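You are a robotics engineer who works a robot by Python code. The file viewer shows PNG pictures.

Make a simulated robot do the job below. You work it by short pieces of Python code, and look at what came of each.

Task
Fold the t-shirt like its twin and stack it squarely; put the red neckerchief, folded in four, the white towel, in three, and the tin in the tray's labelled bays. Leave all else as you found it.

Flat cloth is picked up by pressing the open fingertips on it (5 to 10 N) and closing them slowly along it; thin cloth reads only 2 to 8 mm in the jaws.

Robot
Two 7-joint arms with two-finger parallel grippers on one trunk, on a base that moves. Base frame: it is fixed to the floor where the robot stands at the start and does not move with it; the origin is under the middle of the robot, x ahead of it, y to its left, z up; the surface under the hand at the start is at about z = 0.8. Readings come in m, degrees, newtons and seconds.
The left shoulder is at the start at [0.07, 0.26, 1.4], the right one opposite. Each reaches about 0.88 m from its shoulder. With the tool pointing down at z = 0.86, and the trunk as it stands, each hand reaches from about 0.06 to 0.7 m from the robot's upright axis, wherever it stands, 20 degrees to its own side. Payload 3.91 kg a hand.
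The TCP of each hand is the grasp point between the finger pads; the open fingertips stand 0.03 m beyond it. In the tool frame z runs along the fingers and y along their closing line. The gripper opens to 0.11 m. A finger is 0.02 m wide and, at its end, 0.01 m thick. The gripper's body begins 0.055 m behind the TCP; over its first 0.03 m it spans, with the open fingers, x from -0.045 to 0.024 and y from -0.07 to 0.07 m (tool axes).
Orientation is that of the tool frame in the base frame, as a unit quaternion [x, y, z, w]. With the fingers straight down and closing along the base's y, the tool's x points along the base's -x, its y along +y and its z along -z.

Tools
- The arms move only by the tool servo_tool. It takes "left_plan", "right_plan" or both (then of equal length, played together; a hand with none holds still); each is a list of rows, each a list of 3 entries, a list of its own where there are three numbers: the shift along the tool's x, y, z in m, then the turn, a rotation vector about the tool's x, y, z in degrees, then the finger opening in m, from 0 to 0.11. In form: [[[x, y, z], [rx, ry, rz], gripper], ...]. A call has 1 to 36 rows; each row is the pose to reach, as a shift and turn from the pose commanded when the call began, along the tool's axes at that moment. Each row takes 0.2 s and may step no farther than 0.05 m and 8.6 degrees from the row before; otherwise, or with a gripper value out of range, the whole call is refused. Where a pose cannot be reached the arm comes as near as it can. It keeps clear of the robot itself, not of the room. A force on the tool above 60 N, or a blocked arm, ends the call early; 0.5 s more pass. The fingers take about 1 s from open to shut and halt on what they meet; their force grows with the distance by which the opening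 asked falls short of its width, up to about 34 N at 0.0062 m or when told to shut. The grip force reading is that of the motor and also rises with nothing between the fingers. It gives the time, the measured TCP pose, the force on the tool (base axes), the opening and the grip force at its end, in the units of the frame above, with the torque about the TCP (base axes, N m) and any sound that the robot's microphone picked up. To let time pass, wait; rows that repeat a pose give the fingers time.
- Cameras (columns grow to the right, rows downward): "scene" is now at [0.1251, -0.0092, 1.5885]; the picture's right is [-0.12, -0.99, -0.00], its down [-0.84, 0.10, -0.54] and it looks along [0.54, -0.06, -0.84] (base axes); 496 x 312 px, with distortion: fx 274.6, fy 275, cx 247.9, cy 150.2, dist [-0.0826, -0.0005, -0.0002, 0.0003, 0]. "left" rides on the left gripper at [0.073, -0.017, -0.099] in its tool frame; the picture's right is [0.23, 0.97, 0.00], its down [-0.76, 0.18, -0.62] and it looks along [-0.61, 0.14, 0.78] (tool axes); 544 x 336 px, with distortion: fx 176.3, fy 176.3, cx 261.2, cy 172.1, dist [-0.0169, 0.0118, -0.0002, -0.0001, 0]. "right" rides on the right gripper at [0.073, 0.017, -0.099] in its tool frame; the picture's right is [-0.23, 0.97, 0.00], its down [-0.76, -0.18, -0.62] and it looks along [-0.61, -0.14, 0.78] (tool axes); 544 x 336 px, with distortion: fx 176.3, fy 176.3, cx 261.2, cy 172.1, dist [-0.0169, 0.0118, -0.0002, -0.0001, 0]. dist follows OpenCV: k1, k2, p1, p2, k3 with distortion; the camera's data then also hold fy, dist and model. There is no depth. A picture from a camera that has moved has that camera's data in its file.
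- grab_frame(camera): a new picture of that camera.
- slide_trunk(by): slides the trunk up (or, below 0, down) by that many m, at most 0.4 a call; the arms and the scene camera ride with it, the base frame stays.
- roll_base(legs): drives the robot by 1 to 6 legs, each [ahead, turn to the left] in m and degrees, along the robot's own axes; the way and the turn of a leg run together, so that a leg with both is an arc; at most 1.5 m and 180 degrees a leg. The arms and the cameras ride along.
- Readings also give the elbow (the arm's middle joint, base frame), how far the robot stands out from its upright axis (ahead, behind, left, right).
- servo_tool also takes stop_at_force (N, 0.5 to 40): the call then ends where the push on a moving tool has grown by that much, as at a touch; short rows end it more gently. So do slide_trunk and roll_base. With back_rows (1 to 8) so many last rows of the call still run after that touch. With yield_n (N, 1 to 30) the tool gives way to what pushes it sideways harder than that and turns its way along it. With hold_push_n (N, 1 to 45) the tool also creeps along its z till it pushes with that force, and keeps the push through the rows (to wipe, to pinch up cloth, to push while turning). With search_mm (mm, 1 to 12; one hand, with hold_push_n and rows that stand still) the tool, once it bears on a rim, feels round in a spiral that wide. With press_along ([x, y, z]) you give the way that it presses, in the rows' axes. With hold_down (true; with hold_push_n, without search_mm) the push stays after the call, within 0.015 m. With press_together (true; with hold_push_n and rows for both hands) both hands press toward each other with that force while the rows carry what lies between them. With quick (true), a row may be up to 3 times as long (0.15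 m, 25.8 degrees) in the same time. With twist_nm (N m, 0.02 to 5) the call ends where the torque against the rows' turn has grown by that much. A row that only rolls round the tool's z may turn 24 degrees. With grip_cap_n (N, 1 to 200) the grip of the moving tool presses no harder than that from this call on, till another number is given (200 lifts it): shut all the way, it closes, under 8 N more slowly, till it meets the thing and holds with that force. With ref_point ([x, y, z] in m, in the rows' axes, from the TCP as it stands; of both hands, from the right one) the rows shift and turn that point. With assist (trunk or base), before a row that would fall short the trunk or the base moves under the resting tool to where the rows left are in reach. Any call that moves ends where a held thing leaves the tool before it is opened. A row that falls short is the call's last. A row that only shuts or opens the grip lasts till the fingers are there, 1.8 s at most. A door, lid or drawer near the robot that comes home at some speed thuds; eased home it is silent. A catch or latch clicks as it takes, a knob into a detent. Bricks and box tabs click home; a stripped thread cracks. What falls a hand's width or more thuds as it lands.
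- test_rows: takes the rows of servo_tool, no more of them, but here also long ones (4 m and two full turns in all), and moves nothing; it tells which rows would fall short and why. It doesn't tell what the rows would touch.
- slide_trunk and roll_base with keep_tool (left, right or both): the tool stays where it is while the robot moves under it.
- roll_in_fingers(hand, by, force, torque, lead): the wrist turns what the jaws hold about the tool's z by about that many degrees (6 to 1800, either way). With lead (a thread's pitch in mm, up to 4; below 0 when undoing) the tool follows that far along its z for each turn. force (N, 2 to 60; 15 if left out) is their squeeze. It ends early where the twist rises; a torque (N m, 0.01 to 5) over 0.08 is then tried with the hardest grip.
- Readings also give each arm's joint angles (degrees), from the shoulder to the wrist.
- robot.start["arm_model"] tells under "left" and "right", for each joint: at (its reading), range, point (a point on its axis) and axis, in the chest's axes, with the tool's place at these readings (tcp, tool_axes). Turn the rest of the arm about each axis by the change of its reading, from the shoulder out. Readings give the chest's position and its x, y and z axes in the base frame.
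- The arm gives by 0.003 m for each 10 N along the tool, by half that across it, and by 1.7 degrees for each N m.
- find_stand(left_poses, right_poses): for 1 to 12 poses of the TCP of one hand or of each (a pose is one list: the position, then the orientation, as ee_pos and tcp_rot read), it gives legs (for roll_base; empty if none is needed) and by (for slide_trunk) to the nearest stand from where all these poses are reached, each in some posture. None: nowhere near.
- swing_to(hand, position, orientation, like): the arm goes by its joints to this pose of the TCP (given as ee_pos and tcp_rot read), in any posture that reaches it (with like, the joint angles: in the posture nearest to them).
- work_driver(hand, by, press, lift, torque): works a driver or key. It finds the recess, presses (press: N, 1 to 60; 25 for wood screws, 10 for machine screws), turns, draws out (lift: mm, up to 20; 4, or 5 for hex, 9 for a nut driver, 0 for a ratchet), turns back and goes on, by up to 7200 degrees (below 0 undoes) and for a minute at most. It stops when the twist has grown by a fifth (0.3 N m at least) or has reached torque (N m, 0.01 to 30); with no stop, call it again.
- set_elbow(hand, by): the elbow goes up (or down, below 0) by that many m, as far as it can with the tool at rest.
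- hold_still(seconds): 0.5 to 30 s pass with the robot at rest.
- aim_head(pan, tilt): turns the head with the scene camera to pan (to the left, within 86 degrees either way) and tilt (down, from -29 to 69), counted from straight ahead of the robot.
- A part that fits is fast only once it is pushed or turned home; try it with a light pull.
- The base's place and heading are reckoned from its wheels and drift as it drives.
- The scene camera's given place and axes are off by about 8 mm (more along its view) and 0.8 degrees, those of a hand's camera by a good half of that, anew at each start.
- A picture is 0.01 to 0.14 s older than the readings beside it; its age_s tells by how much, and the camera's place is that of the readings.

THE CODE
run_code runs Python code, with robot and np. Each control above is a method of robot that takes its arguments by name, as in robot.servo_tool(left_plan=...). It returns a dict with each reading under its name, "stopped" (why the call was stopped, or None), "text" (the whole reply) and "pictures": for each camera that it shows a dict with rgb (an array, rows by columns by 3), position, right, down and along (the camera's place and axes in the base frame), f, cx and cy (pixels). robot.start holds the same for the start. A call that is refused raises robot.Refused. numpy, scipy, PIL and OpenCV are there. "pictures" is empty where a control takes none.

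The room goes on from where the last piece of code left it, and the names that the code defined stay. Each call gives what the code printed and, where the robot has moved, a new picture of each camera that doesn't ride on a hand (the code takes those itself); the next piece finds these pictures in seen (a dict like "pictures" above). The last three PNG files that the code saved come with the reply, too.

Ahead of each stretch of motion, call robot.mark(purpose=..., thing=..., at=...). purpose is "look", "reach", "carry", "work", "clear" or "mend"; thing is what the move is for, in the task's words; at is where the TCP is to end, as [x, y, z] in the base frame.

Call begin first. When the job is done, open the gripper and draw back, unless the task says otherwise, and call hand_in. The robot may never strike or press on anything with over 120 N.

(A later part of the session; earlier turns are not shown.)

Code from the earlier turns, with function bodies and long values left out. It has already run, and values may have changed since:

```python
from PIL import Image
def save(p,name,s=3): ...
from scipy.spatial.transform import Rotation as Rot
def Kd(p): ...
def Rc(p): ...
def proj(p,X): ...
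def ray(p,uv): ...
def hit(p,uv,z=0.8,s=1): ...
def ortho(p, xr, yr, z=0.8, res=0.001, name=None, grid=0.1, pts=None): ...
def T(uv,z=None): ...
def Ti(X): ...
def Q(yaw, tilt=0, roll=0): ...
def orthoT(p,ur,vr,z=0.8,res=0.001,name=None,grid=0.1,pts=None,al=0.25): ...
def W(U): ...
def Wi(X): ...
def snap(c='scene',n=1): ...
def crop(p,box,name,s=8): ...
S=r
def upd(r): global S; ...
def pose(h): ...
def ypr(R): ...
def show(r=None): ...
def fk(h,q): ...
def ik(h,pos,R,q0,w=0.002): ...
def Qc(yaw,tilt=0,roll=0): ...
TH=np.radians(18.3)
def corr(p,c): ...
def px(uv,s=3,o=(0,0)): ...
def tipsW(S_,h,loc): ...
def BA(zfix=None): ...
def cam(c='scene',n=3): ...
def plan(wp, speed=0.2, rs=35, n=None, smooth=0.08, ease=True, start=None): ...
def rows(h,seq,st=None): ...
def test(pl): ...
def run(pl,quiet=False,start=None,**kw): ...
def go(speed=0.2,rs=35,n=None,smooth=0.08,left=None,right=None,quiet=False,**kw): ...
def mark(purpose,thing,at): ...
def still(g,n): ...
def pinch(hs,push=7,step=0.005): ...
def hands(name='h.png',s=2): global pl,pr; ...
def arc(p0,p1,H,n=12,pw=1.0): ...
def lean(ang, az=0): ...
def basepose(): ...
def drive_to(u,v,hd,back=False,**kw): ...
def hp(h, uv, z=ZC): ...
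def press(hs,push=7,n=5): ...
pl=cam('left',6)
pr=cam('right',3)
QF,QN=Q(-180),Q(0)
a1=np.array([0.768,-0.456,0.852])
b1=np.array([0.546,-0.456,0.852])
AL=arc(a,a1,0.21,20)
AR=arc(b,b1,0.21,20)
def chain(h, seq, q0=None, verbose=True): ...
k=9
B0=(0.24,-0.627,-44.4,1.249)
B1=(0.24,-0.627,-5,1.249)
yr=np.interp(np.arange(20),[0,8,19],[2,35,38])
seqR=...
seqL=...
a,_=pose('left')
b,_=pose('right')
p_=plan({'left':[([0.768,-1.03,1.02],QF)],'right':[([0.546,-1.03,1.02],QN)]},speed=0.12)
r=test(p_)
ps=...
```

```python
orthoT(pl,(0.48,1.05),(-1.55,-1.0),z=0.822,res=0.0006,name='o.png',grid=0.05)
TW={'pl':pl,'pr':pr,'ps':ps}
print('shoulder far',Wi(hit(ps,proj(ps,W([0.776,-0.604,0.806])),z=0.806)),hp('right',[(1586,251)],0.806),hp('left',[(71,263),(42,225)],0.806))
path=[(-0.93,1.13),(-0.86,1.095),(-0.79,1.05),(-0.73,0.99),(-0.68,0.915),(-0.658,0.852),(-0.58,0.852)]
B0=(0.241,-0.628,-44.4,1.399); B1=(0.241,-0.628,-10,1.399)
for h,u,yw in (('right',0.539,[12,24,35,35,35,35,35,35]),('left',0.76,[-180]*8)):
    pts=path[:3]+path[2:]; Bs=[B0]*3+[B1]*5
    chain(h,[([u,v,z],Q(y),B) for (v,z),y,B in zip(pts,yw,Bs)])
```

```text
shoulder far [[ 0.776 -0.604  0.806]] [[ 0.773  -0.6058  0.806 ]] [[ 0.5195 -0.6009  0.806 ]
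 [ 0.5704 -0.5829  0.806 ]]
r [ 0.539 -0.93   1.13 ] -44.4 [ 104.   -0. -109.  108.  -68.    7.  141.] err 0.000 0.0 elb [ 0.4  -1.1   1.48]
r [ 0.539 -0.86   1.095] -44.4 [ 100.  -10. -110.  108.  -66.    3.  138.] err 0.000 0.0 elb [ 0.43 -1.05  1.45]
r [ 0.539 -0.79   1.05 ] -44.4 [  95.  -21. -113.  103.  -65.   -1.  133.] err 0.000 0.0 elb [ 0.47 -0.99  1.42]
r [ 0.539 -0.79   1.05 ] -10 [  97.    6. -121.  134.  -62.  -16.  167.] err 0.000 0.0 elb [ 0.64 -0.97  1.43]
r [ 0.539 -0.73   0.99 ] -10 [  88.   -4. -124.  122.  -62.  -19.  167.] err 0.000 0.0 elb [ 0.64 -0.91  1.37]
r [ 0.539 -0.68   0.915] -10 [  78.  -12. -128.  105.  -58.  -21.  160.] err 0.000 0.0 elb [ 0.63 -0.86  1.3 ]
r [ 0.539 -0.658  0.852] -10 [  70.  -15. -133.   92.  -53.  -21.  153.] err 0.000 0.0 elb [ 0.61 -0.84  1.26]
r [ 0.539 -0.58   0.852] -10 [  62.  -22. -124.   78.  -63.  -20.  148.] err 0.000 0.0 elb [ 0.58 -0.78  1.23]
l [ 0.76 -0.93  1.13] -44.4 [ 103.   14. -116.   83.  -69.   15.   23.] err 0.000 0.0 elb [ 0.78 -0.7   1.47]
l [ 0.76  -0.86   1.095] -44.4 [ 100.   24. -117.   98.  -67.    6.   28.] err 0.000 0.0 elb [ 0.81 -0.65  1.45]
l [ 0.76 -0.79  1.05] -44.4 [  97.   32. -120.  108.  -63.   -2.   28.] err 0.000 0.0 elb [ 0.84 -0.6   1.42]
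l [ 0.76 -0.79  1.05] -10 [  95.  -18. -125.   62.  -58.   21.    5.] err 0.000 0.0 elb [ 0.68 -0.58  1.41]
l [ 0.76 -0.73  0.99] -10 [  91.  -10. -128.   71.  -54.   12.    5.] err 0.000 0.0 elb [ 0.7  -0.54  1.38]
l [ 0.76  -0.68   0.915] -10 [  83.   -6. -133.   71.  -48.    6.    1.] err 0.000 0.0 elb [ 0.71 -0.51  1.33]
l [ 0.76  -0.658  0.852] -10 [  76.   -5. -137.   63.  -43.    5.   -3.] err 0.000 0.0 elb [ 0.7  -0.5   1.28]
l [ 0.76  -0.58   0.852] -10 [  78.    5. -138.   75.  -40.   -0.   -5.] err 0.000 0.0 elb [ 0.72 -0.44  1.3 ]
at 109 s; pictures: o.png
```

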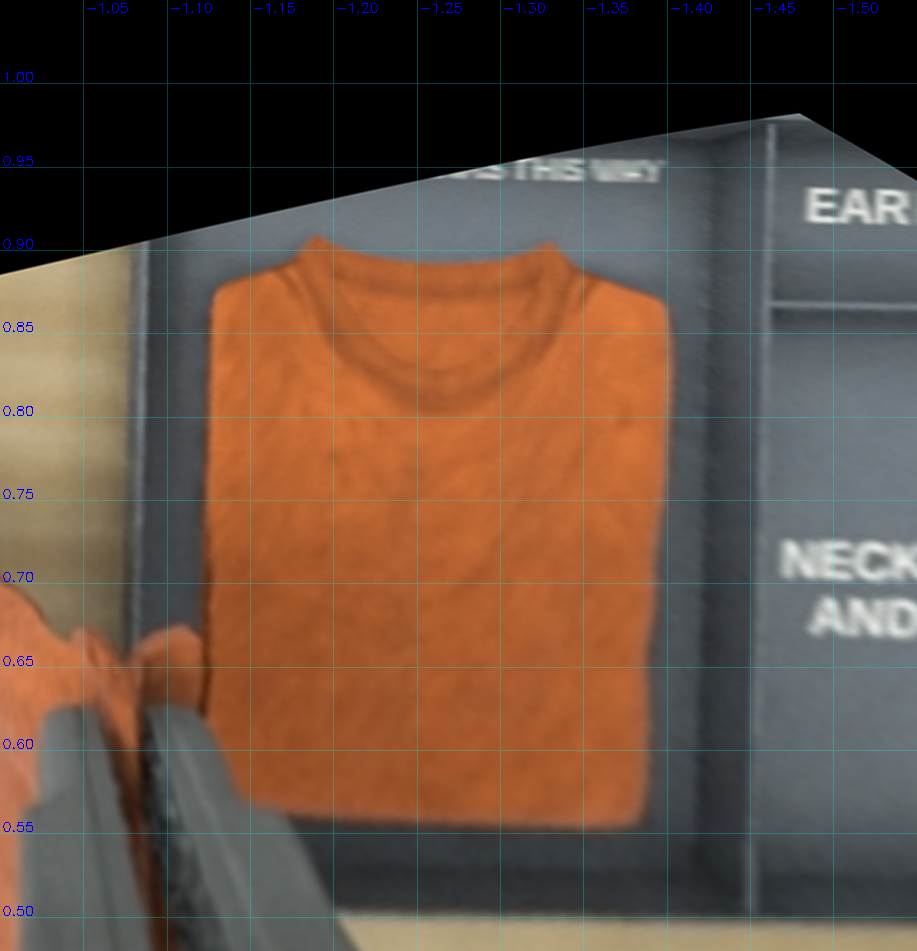

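```python
mark('work','t-shirt',[0.76,-0.66,0.852])
uL,uR=0.758,0.538
p_=plan({'left':[([0.763,-0.93,1.13],QF),([uL,-0.86,1.095],QF),([uL,-0.80,1.055],QF)],'right':[([0.542,-0.93,1.13],Q(15)),([uR,-0.86,1.095],Q(28)),([uR,-0.80,1.055],Q(40))]},speed=0.15)
r=test(p_)
if 'every row' in r['text']:
    run(p_,quiet=True); upd(robot.roll_base(legs=[[0,33]],keep_tool='both')); show()
    hands()
    ps=cam(); orthoT(ps,(0.4,1.1),(-1.3,-0.3),z=0.806,res=0.001,name='o.png')
```

```text
test 11 every row is in reach
t 117.4 stopped None base [ 0.24   -0.6276  1.4001] -12.3
  left [ 0.7542 -0.8066  1.0562] ypr [179.6  -0.1  -0.2] F [-0.3  0.1 -0.2] w 0.0067 ff 14.8 elb [ 0.684 -0.593  1.403] q [92.7, -16.1, -117.5, 60.5, -66.3, 15.7, 1.3]
  right [ 0.5355 -0.8039  1.0552] ypr [39.2  0.3 -0.2] F [ 0.8  0.1 -0.5] w 0.0073 ff 13.2 elb [ 0.619 -0.997  1.423] q [95.7, 7.2, -118.9, 133.7, -65.2, -15.0, 160.3]
at 118 s; pictures: scene, h.png, o.png
```

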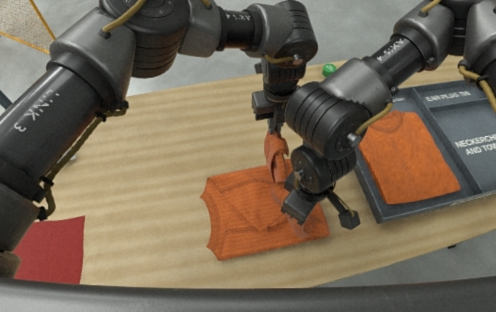

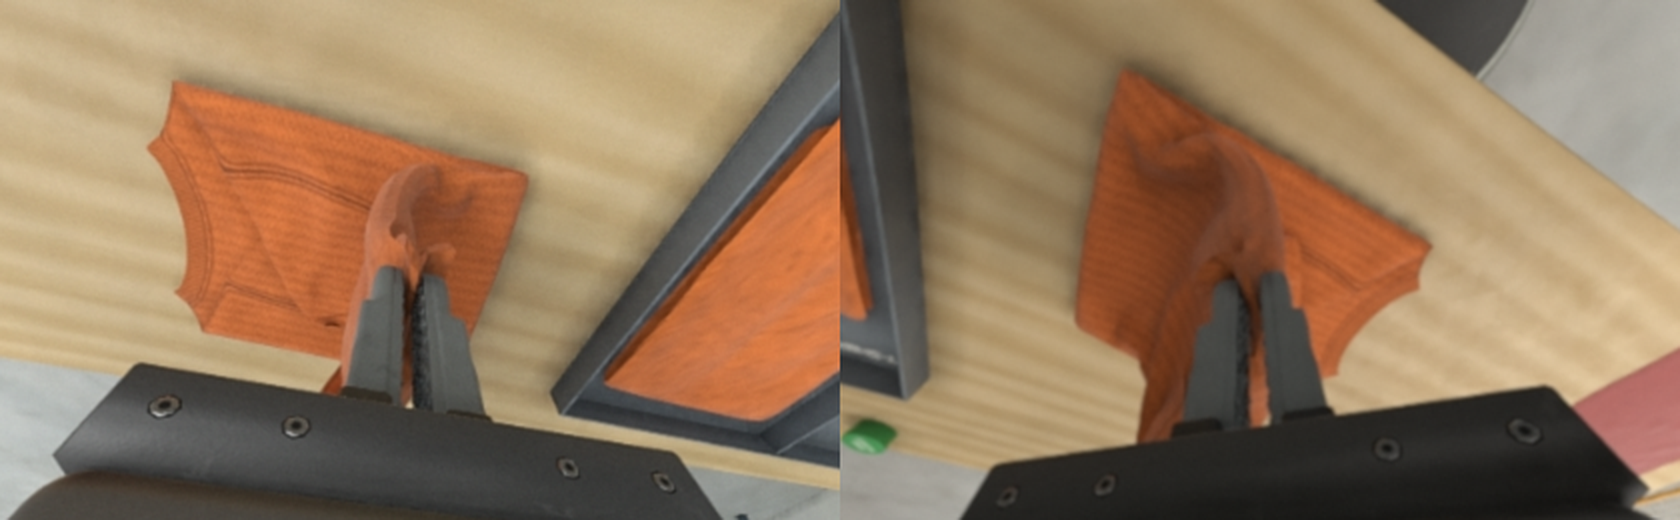

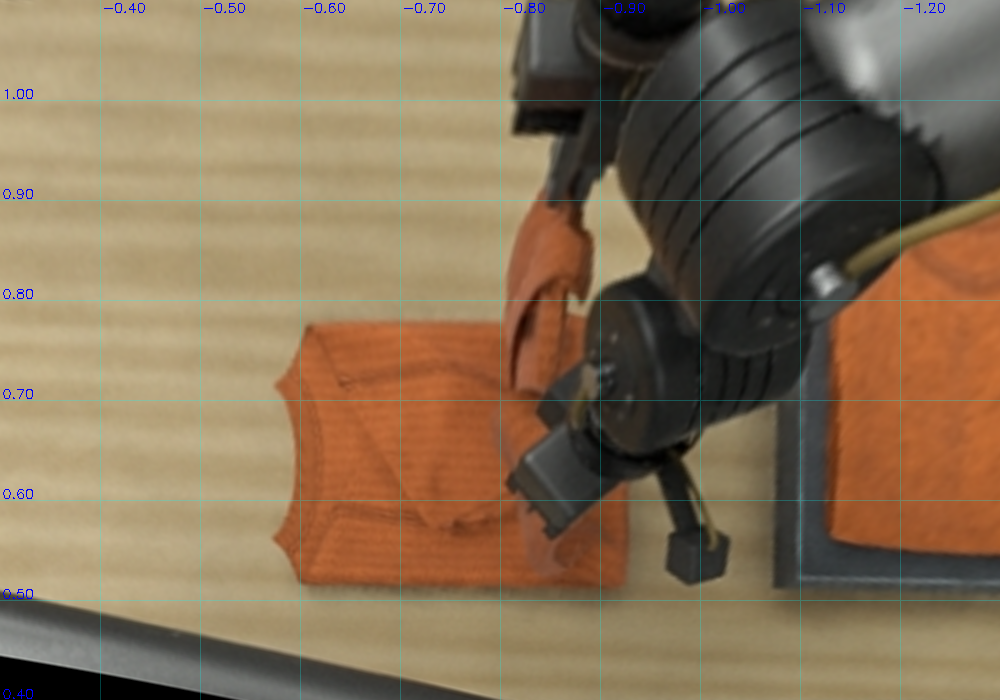

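```python
uL,uR=0.757,0.537
p_=plan({'left':[([uL,-0.735,0.985],QF),([uL,-0.685,0.915],QF),([uL,-0.662,0.853],QF)],'right':[([uR,-0.735,0.985],Q(38)),([uR,-0.685,0.915],Q(30)),([uR,-0.660,0.853],Q(25))]},speed=0.12)
r=test(p_)
if 'every row' in r['text']:
    run(p_)
    hands()
    ps=cam(); orthoT(ps,(0.45,0.95),(-1.1,-0.45),z=0.81,res=0.0007,name='o.png',grid=0.05)
```

```text
test 13 every row is in reach
t 121.5 stopped None base [ 0.2398 -0.6274  1.4006] -12.3
  left [ 0.7565 -0.6625  0.853 ] ypr [-179.9   -0.1   -0.1] F [ 0.2 -0.3  1.5] w 0.0067 ff 14.4 elb [ 0.705 -0.487  1.266] q [71.8, 0.2, -124.5, 63.6, -51.7, -2.4, -9.3]
  right [ 0.5367 -0.6598  0.8535] ypr [25.1 -0.   0.3] F [0.5 0.  1.7] w 0.0073 ff 13.8 elb [ 0.58  -0.875  1.21 ] q [61.2, -9.8, -118.7, 88.7, -65.8, -27.7, 152.2]
   ["left joints allow a turn about the tool's z of: [170.0, -320.0]", "right joints allow a turn about the tool's z of: [30.0, -340.0]"]
at 122 s; pictures: scene, h.png, o.png
```

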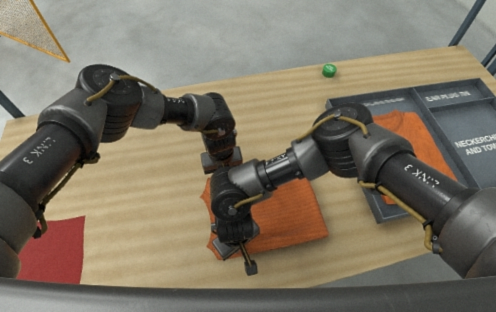

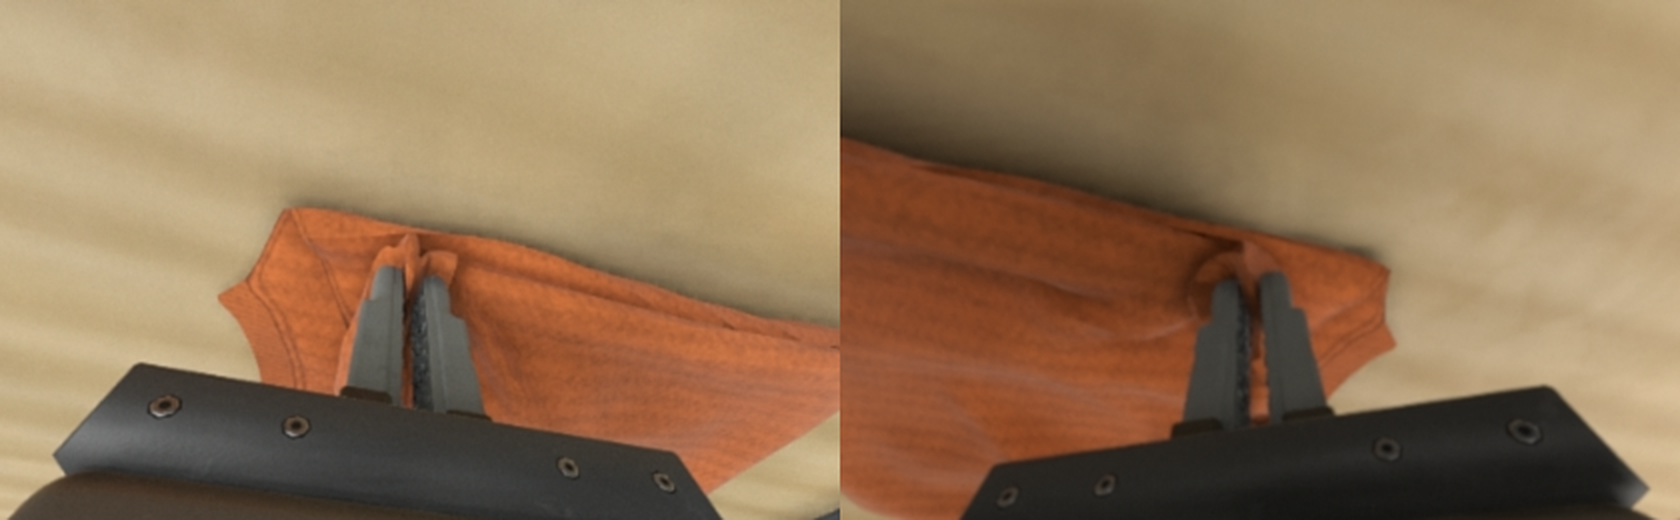

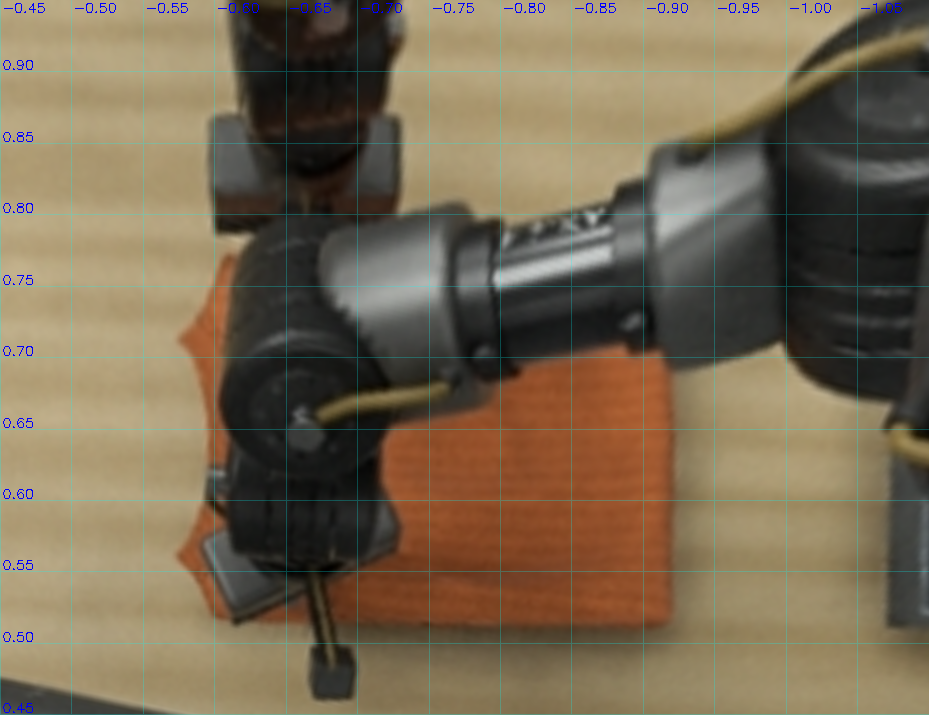

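```python
a,_=pose('left'); b,_=pose('right')
mark('clear','t-shirt',a+[0,0.008,0.004])
go(left=[(a+[0,0.006,0.004],QF,0.036)],right=[(b+[0,0.006,0.004],Q(20),0.036)],n=4); hands()
```

```text
t 122.9 stopped None base [ 0.24   -0.6271  1.4005] -12.3
  left [ 0.7565 -0.6556  0.857 ] ypr [-179.9    0.     0.2] F [ 0.  -0.2 -0.1] w 0.0363 ff 0.1 elb [ 0.708 -0.478  1.27 ] q [72.5, 1.7, -124.1, 66.0, -51.6, -3.1, -9.0]
  right [ 0.537  -0.6539  0.8569] ypr [19.8  0.  -0.3] F [-0.   0.3  0.2] w 0.0361 ff 0.1 elb [ 0.579 -0.869  1.208] q [60.6, -10.5, -117.3, 88.0, -68.0, -28.2, 158.0]
   ["left joints allow a turn about the tool's z of: [170.0, -330.0]", "right joints allow a turn about the tool's z of: [20.0, -340.0]"]
at 123 s; pictures: scene, h.png
```

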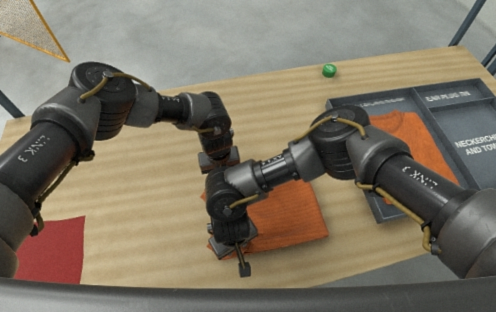

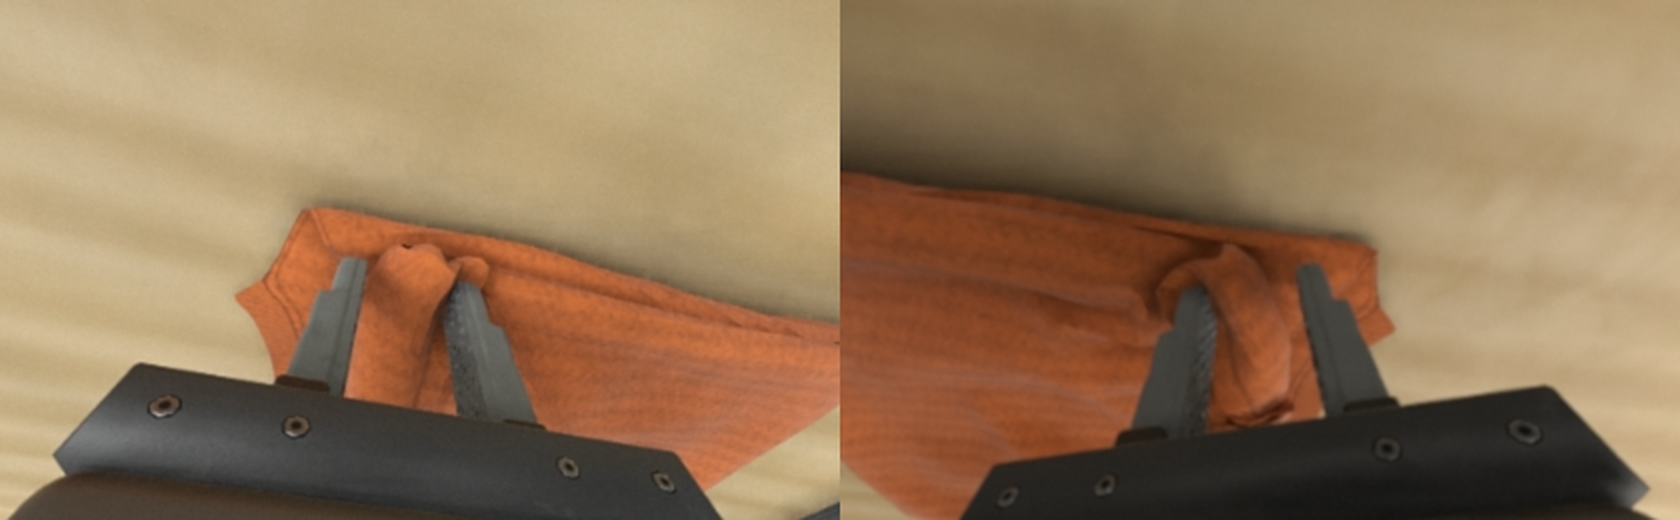

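```python
a,_=pose('left'); b,_=pose('right')
mark('work','t-shirt',a+[0,0.07,0.03])
p_=plan({'left':[(a+[0,0.03,0.0],QF),(a+[0,0.075,-0.003],QF),(a+[0,0.075,0.04],QF)],
         'right':[(b+[0,0.028,0.002],lean(6,90)*Q(20)),(b+[0,0.07,0.002],lean(14,90)*Q(20)),(b+[0,0.065,0.04],lean(14,90)*Q(20))]},speed=0.07)
r=test(p_)
if 'every row' in r['text']:
    run(p_); hands()
    ps=cam(); orthoT(ps,(0.45,0.95),(-1.1,-0.45),z=0.81,res=0.0007,name='o.png',grid=0.05)
```

```text
test 11 every row is in reach
t 125.4 stopped None base [ 0.2399 -0.6271  1.4003] -12.3
  left [ 0.7574 -0.5807  0.8968] ypr [179.6   0.2   0.1] F [ 0.2 -0.1 -0.1] w 0.0363 ff 0.1 elb [ 0.729 -0.392  1.299] q [76.6, 15.4, -120.0, 83.0, -55.3, -8.7, -9.8]
  right [ 0.5367 -0.5893  0.8971] ypr [19.6  4.7 13.3] F [ 0.   0.1 -0.2] w 0.0361 ff 0.0 elb [ 0.577 -0.885  1.202] q [59.2, -7.8, -108.5, 93.3, -61.6, -30.1, 152.0]
   ["left joints allow a turn about the tool's z of: [170.0, -200.0]", "right joints allow a turn about the tool's z of: [30.0, -340.0]"]
at 125 s; pictures: scene, h.png, o.png
```

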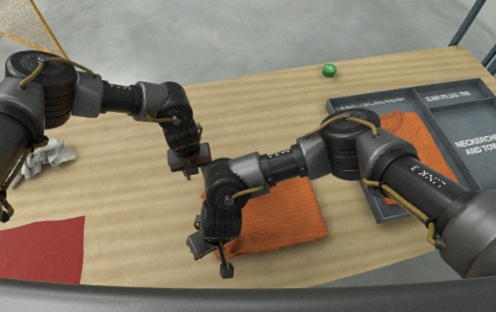

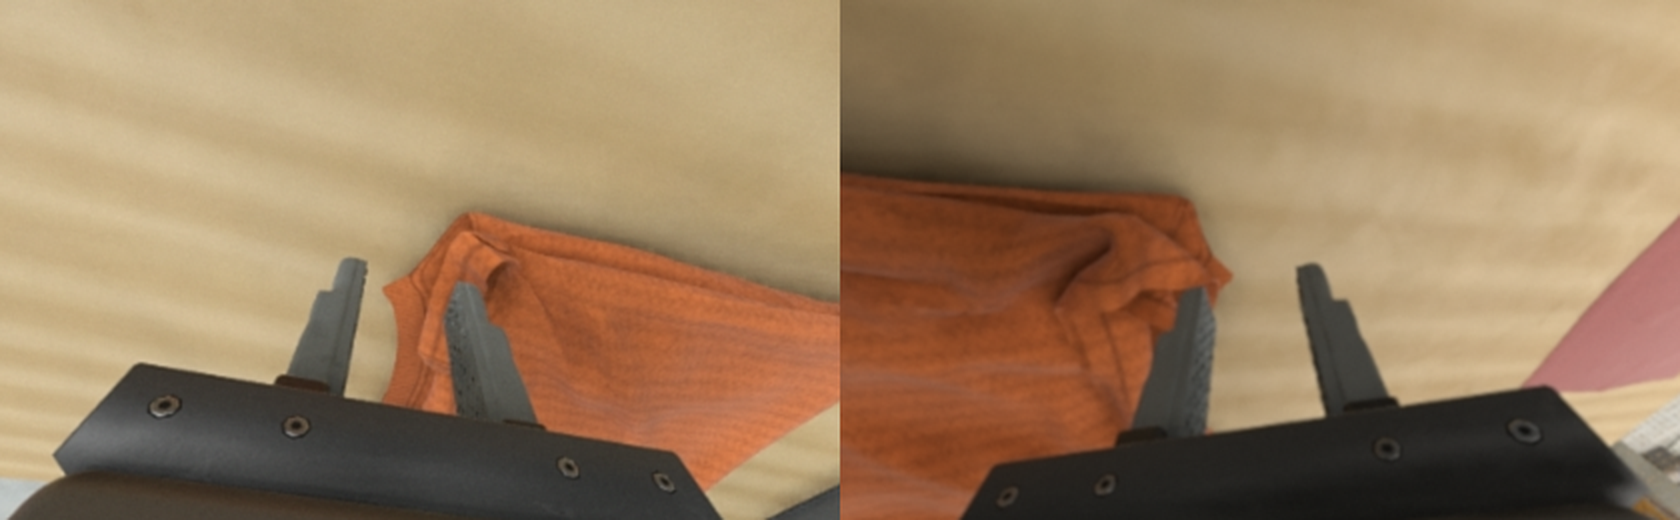

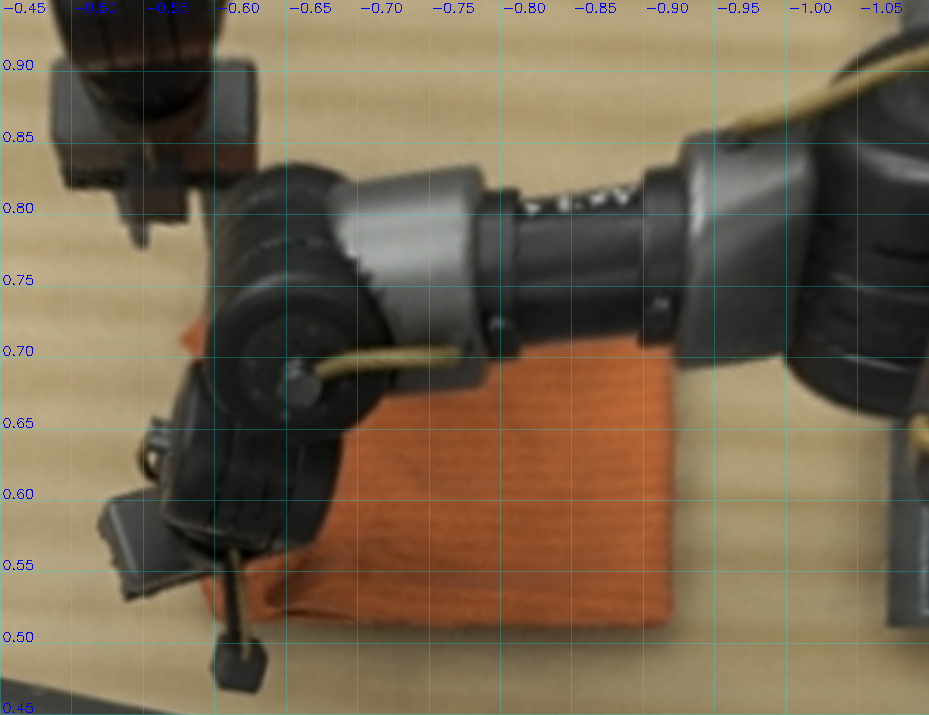

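```python
mark('reach','t-shirt',[0.75,-0.65,0.92])
go(left=[([0.752,-0.655,0.92],QF,0.075)],right=[([0.545,-0.655,0.92],Q(14),0.075)],speed=0.12)
hands()
a1=orthoT(pl,(0.48,0.82),(-0.82,-0.54),z=0.814,res=0.0004,grid=0.05,name='a.png'); a2=orthoT(pr,(0.48,0.82),(-0.82,-0.54),z=0.814,res=0.0004,grid=0.05,name='b.png')
def join(fs,name):
    ims=[Image.open(f) for f in fs]; o=Image.new('RGB',(sum(i.width for i in ims),max(i.height for i in ims))); x=0
    for i in ims: o.paste(i,(x,0)); x+=i.width
    o.save(name)
def both(ur,vr,z,res=0.0004,name='o.png',cams=None):
    import os
    fs=[]
    for i,p in enumerate(cams or (pl,pr)):
        orthoT(p,ur,vr,z=z,res=res,grid=0.05,name='/tmp/t%d.bmp'%i); fs.append('/tmp/t%d.bmp'%i)
    join(fs,name)
import os; os.remove('a.png'); os.remove('b.png')
both((0.48,0.82),(-0.82,-0.54),0.814)
```

```text
t 127.1 stopped None base [ 0.2398 -0.6275  1.401 ] -12.3
  left [ 0.7517 -0.6553  0.9201] ypr [-180.    -0.    -0.2] F [-0.2 -0.2  0.1] w 0.0754 ff 0.0 elb [ 0.724 -0.457  1.306] q [77.6, 5.7, -116.9, 77.2, -60.2, -6.1, -4.8]
  right [ 0.5446 -0.6549  0.9199] ypr [14.2  0.2 -0.3] F [0.1 0.3 0. ] w 0.0752 ff 0.2 elb [ 0.595 -0.876  1.239] q [65.6, -9.9, -110.3, 97.0, -77.6, -25.9, 171.9]
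   ["left joints allow a turn about the tool's z of: [180.0, -190.0]", "right joints allow a turn about the tool's z of: [0.0, -350.0]"]
at 127 s; pictures: scene, h.png, o.png
```

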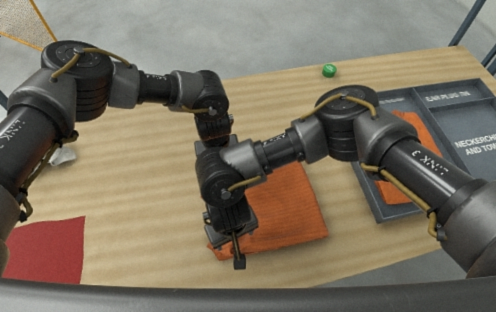

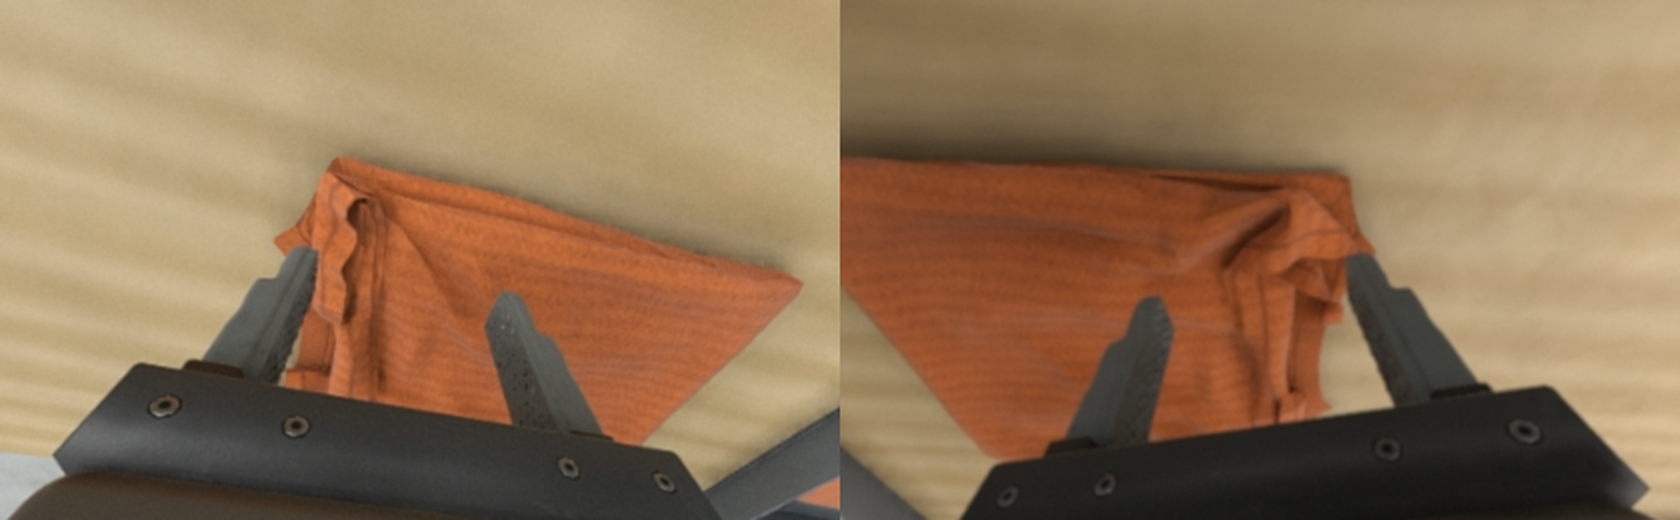

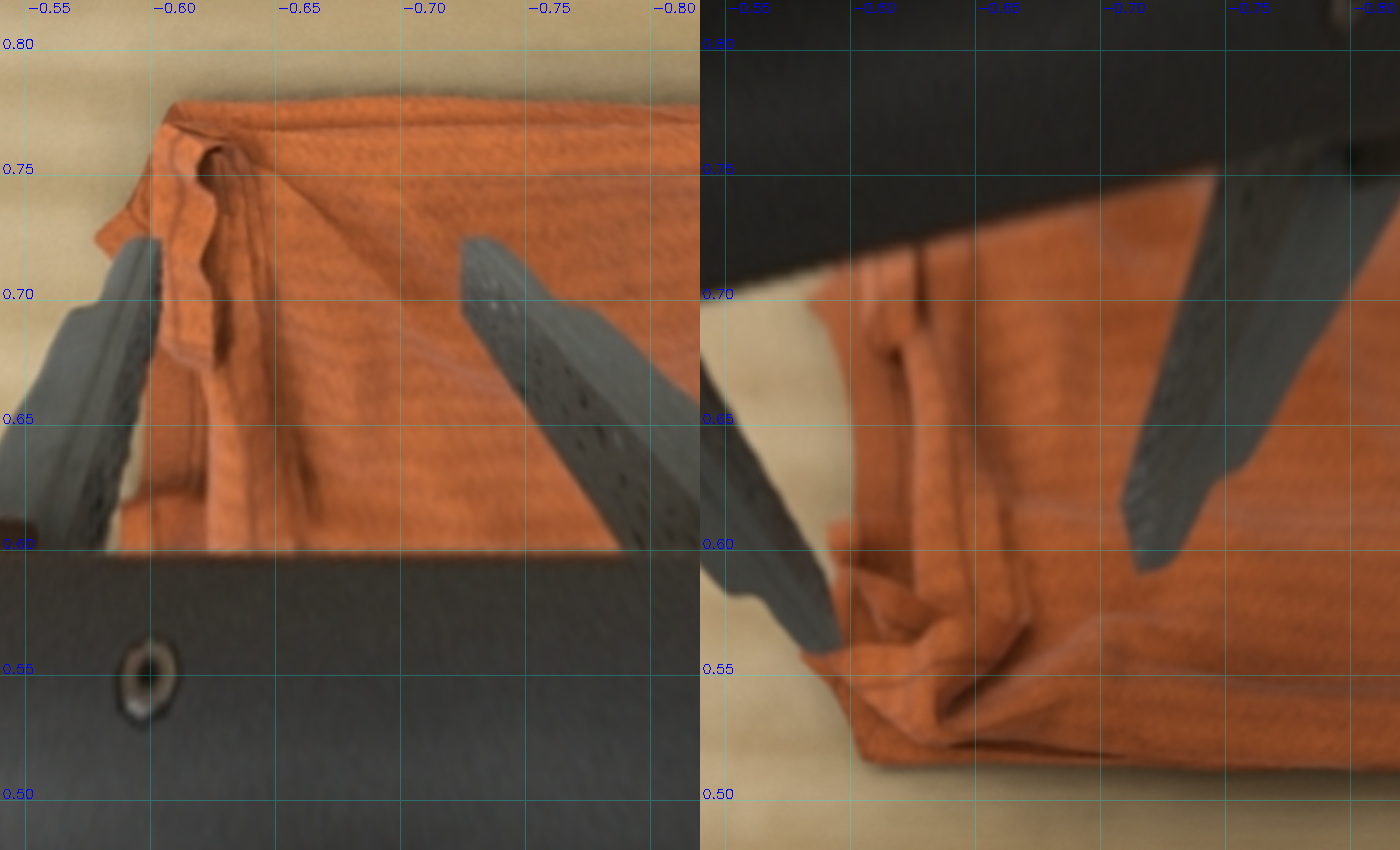

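```python
mark('mend','t-shirt',[0.60,-0.60,0.85])
QB=Q(25)
p1=plan({'right':[([0.595,-0.70,0.885],QB,0.004),([0.60,-0.695,0.847],QB)]},speed=0.1)
r=test(p1)
if 'every row' in r['text']:
    run(p1)
    p_=plan({'right':[([0.60,-0.655,0.847],QB),([0.60,-0.60,0.848],lean(8,90)*QB),([0.58,-0.61,0.89],lean(8,90)*QB)]},speed=0.07)
    r=test(p_)
    if 'every row' in r['text']: run(p_)
    hands(); both((0.48,0.82),(-0.82,-0.54),0.814)
```

```text
test 8 every row is in reach
t 129.5 stopped None base [ 0.24   -0.6271  1.3996] -12.3
  left [ 0.7521 -0.6555  0.9201] ypr [-180.    -0.    -0.2] F [ 0.2 -0.2  0. ] w 0.0754 ff 0.1 elb [ 0.725 -0.456  1.305] q [77.7, 5.7, -116.8, 77.4, -60.4, -6.1, -4.7]
  right [ 0.6001 -0.6945  0.847 ] ypr [24.5 -0.4  0.2] F [-0.  -0.1  0.1] w 0.004 ff 0.0 elb [ 0.589 -0.903  1.222] q [63.9, -5.8, -117.4, 80.8, -61.9, -21.5, 140.7]
   ["right joints allow a turn about the tool's z of: [50.0, -330.0]"]
test 13 every row is in reach
t 132.7 stopped None base [ 0.24   -0.6272  1.4   ] -12.3
  left [ 0.752  -0.6554  0.92  ] ypr [-180.    -0.    -0.2] F [ 0.1 -0.1  0. ] w 0.0754 ff 0.1 elb [ 0.724 -0.457  1.305] q [77.7, 5.7, -116.8, 77.3, -60.3, -6.1, -4.8]
  right [ 0.5793 -0.6101  0.8898] ypr [24.8  3.8  7. ] F [ 0.4  0.3 -0.2] w 0.004 ff 0.0 elb [ 0.59  -0.87   1.228] q [63.9, -10.6, -111.8, 85.5, -62.8, -23.7, 146.1]
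   ["right joints allow a turn about the tool's z of: [40.0, -330.0]"]
at 133 s; pictures: scene, h.png, o.png
```

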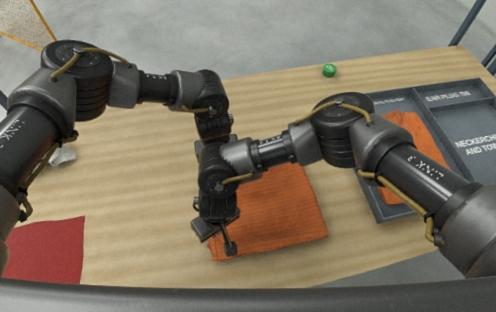

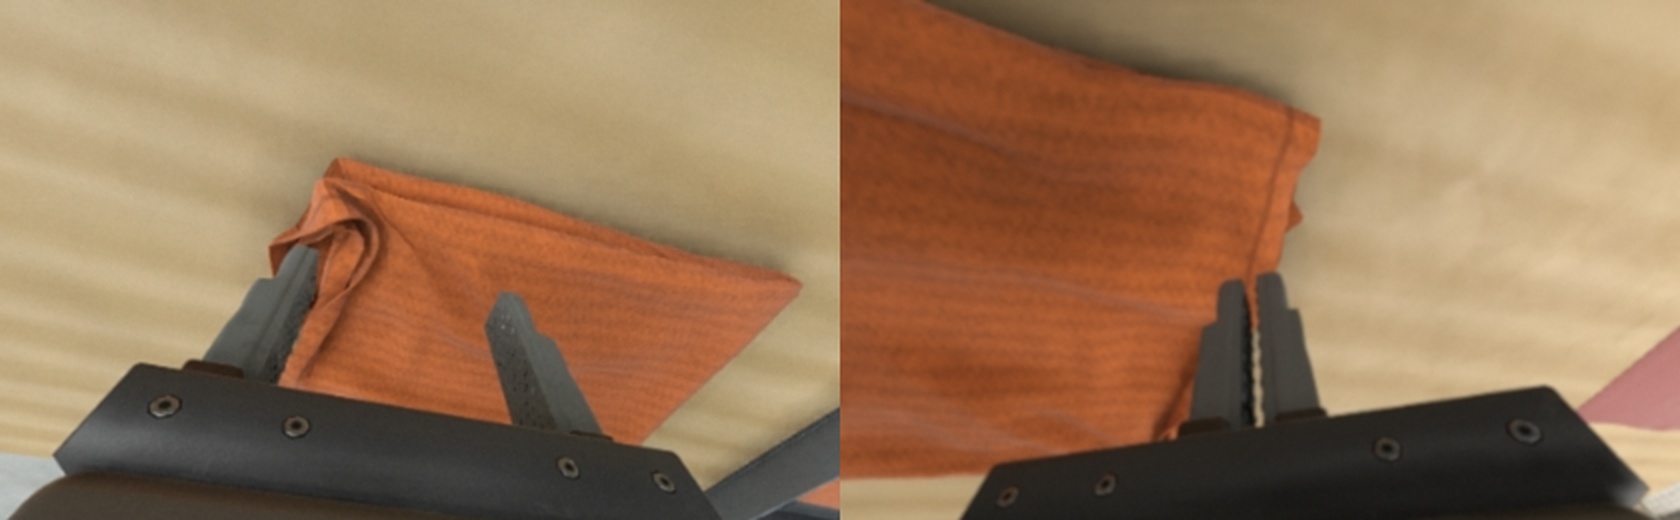

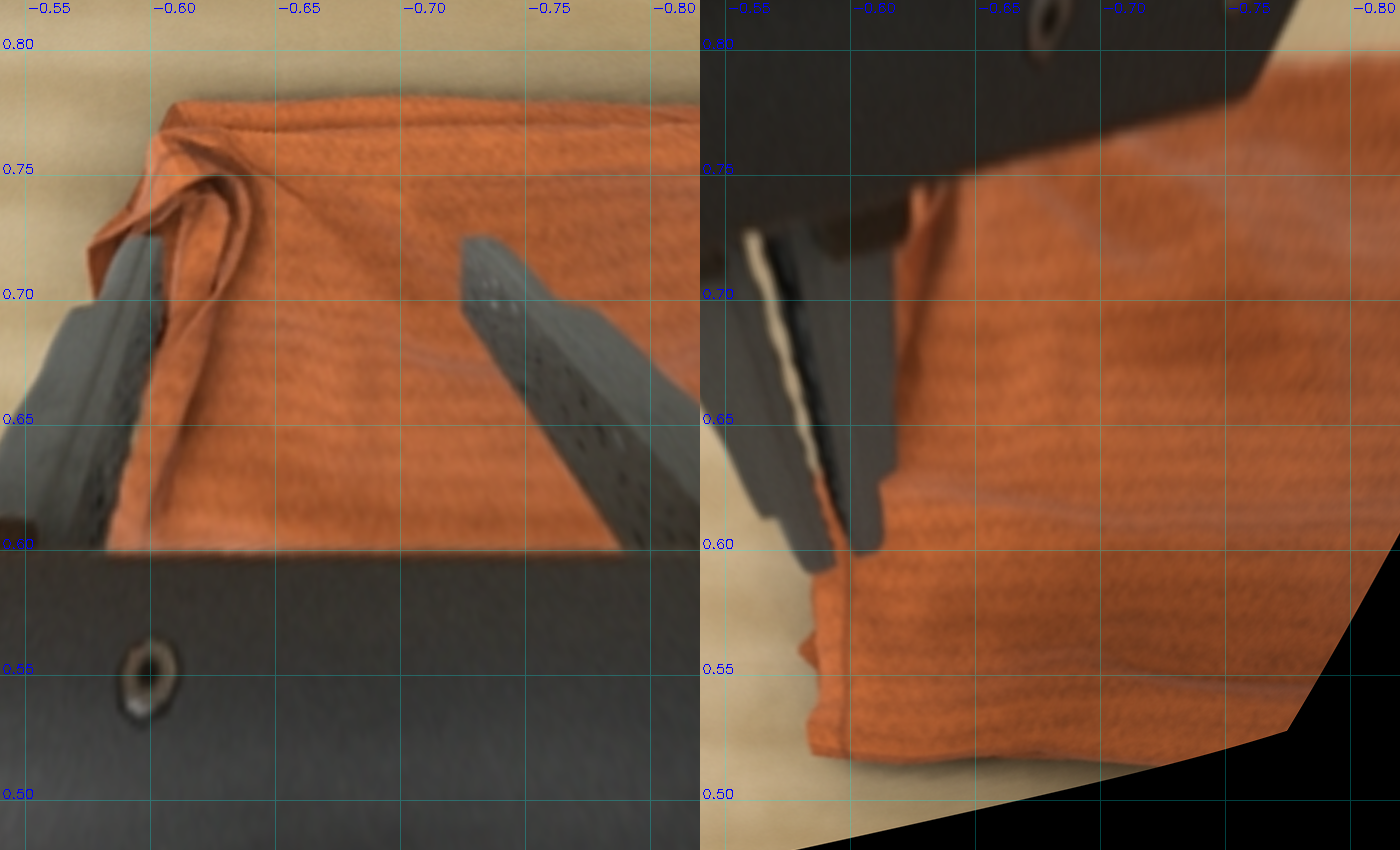

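```python
mark('mend','t-shirt',[0.73,-0.545,0.846])
hr=np.array([0.545,-0.655,0.89]); QG=Q(16)
go(left=[([0.728,-0.628,0.87],QF),([0.728,-0.625,0.846],QF)],right=[([0.552,-0.645,0.89],Q(18),0.055),(hr,QG,0.075)],speed=0.1,quiet=True)
go(left=[([0.733,-0.54,0.846],QF),([0.745,-0.545,0.885],QF),([0.752,-0.65,0.90],QF)],speed=0.08)
hands(); both((0.48,0.82),(-0.82,-0.54),0.814)
```

```text
t 138.5 stopped None base [ 0.24   -0.6273  1.4003] -12.3
  left [ 0.7521 -0.6494  0.8999] ypr [-180.     0.1    0.5] F [0.  0.1 0.1] w 0.0754 ff 0.0 elb [ 0.722 -0.454  1.295] q [76.1, 5.9, -119.0, 75.6, -57.0, -6.2, -6.3]
  right [ 0.5452 -0.6554  0.8904] ypr [16.3 -0.   0.3] F [ 0.3  0.4 -0.3] w 0.075 ff 0.0 elb [ 0.589 -0.878  1.224] q [63.4, -9.4, -113.1, 92.8, -72.6, -27.0, 164.7]
   ["left joints allow a turn about the tool's z of: [180.0, -200.0]"]
at 139 s; pictures: scene, h.png, o.png
```

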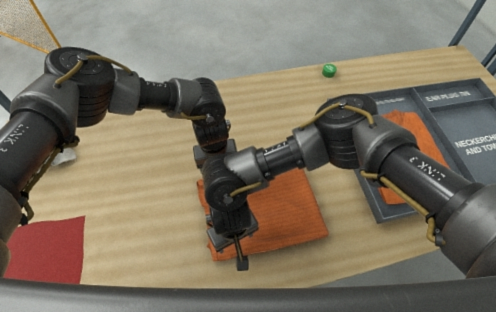

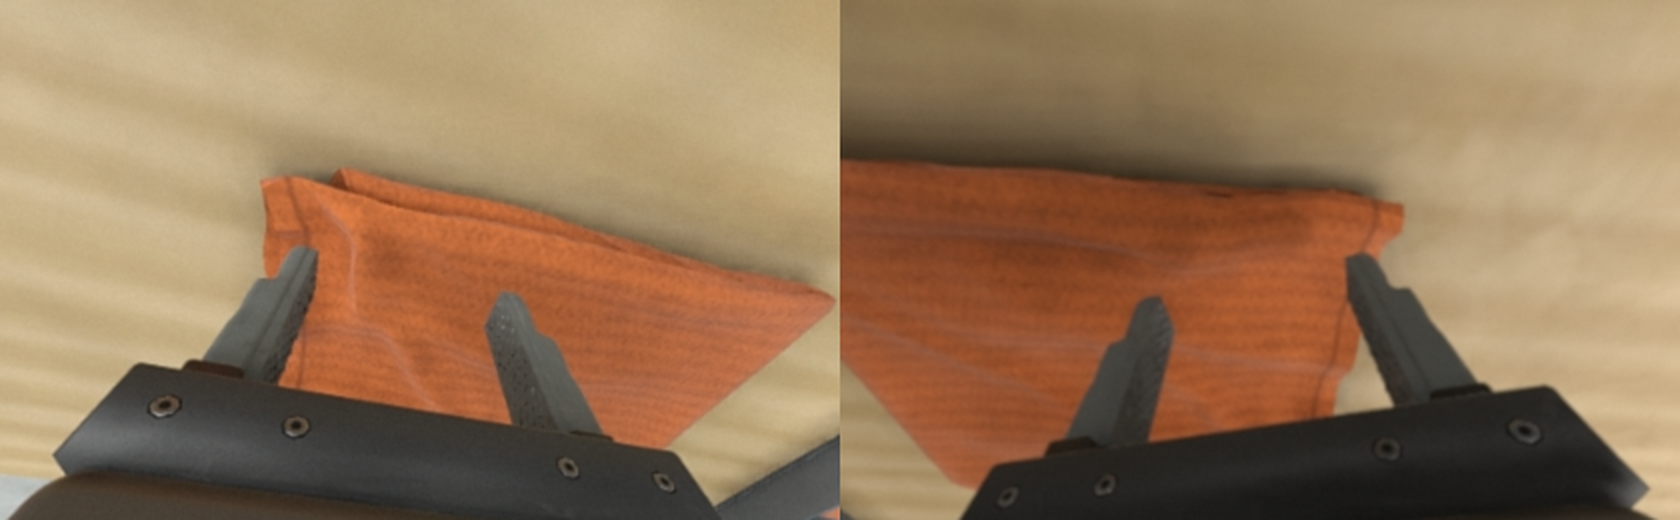

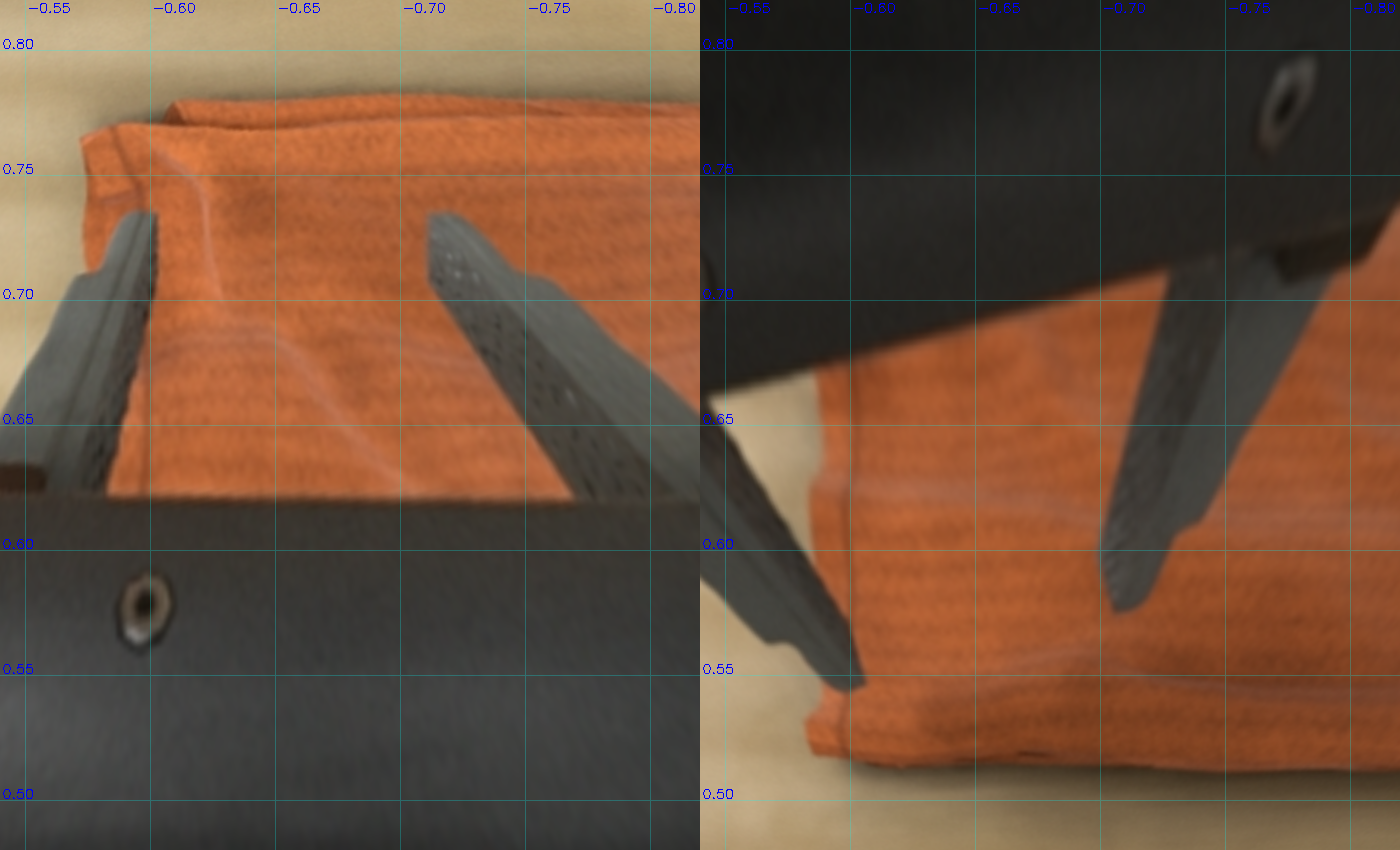

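```python
gl=np.array([0.732,-0.629,0.848]); gr=np.array([0.552,-0.629,0.848])
QFg=lean(-1.5,90)*QF; QG=lean(-1.5,90)*Q(12)
mark('reach','t-shirt',gl)
p_=plan({'left':[(gl+[0,0,0.02],QFg,0.06),(gl,QFg)],'right':[(gr+[0,0,0.02],lean(-1.5,90)*Q(15),0.06),(gr,QG)]},speed=0.08)
r=test(p_)
if 'every row' in r['text']:
    run(p_,quiet=True); r=press(['left','right'],push=9,n=6); show(); hands('h0.png')
    if 'out of reach' not in r['text']: pinch(['left','right'],push=9,step=0.006)
    hands()
```

```text
test 6 every row is in reach
t 141.7 stopped None base [ 0.2388 -0.6273  1.4006] -12.3
  left [ 0.7319 -0.6291  0.8379] ypr [-180.    -0.3    1.3] F [-0.4  0.8  6.6] w 0.0603 ff 0.1 elb [ 0.708 -0.442  1.25 ] q [69.1, 7.2, -121.4, 72.4, -50.6, -10.4, -10.3]
  right [ 0.5521 -0.6292  0.8373] ypr [12.2 -0.3 -1.8] F [ 0.7 -1.3  9.6] w 0.0598 ff 0.0 elb [ 0.566 -0.838  1.194] q [57.1, -14.8, -116.1, 76.1, -67.9, -27.2, 158.9]
   ["left joints allow a turn about the tool's z of: [170.0, -320.0]", "right joints allow a turn about the tool's z of: [30.0, -90.0]"]
t 149.8 stopped None base [ 0.2384 -0.6272  1.4004] -12.3
  left [ 0.7317 -0.6306  0.8376] ypr [179.9  -0.3   1.3] F [-0.7 -0.2  9.1] w 0.0069 ff 17.1 elb [ 0.708 -0.443  1.25 ] q [69.0, 7.0, -121.2, 72.1, -50.6, -10.2, -10.6]
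  right [ 0.5514 -0.6287  0.8392] ypr [12.  -0.1 -1.3] F [1.5 0.5 8.8] w 0.0086 ff 26.3 elb [ 0.566 -0.841  1.194] q [57.1, -14.4, -115.6, 76.9, -68.0, -27.5, 159.2]
   ["left joints allow a turn about the tool's z of: [170.0, -320.0]", "right joints allow a turn about the tool's z of: [30.0, -90.0]"]
at 150 s; pictures: scene, h0.png, h.png
```

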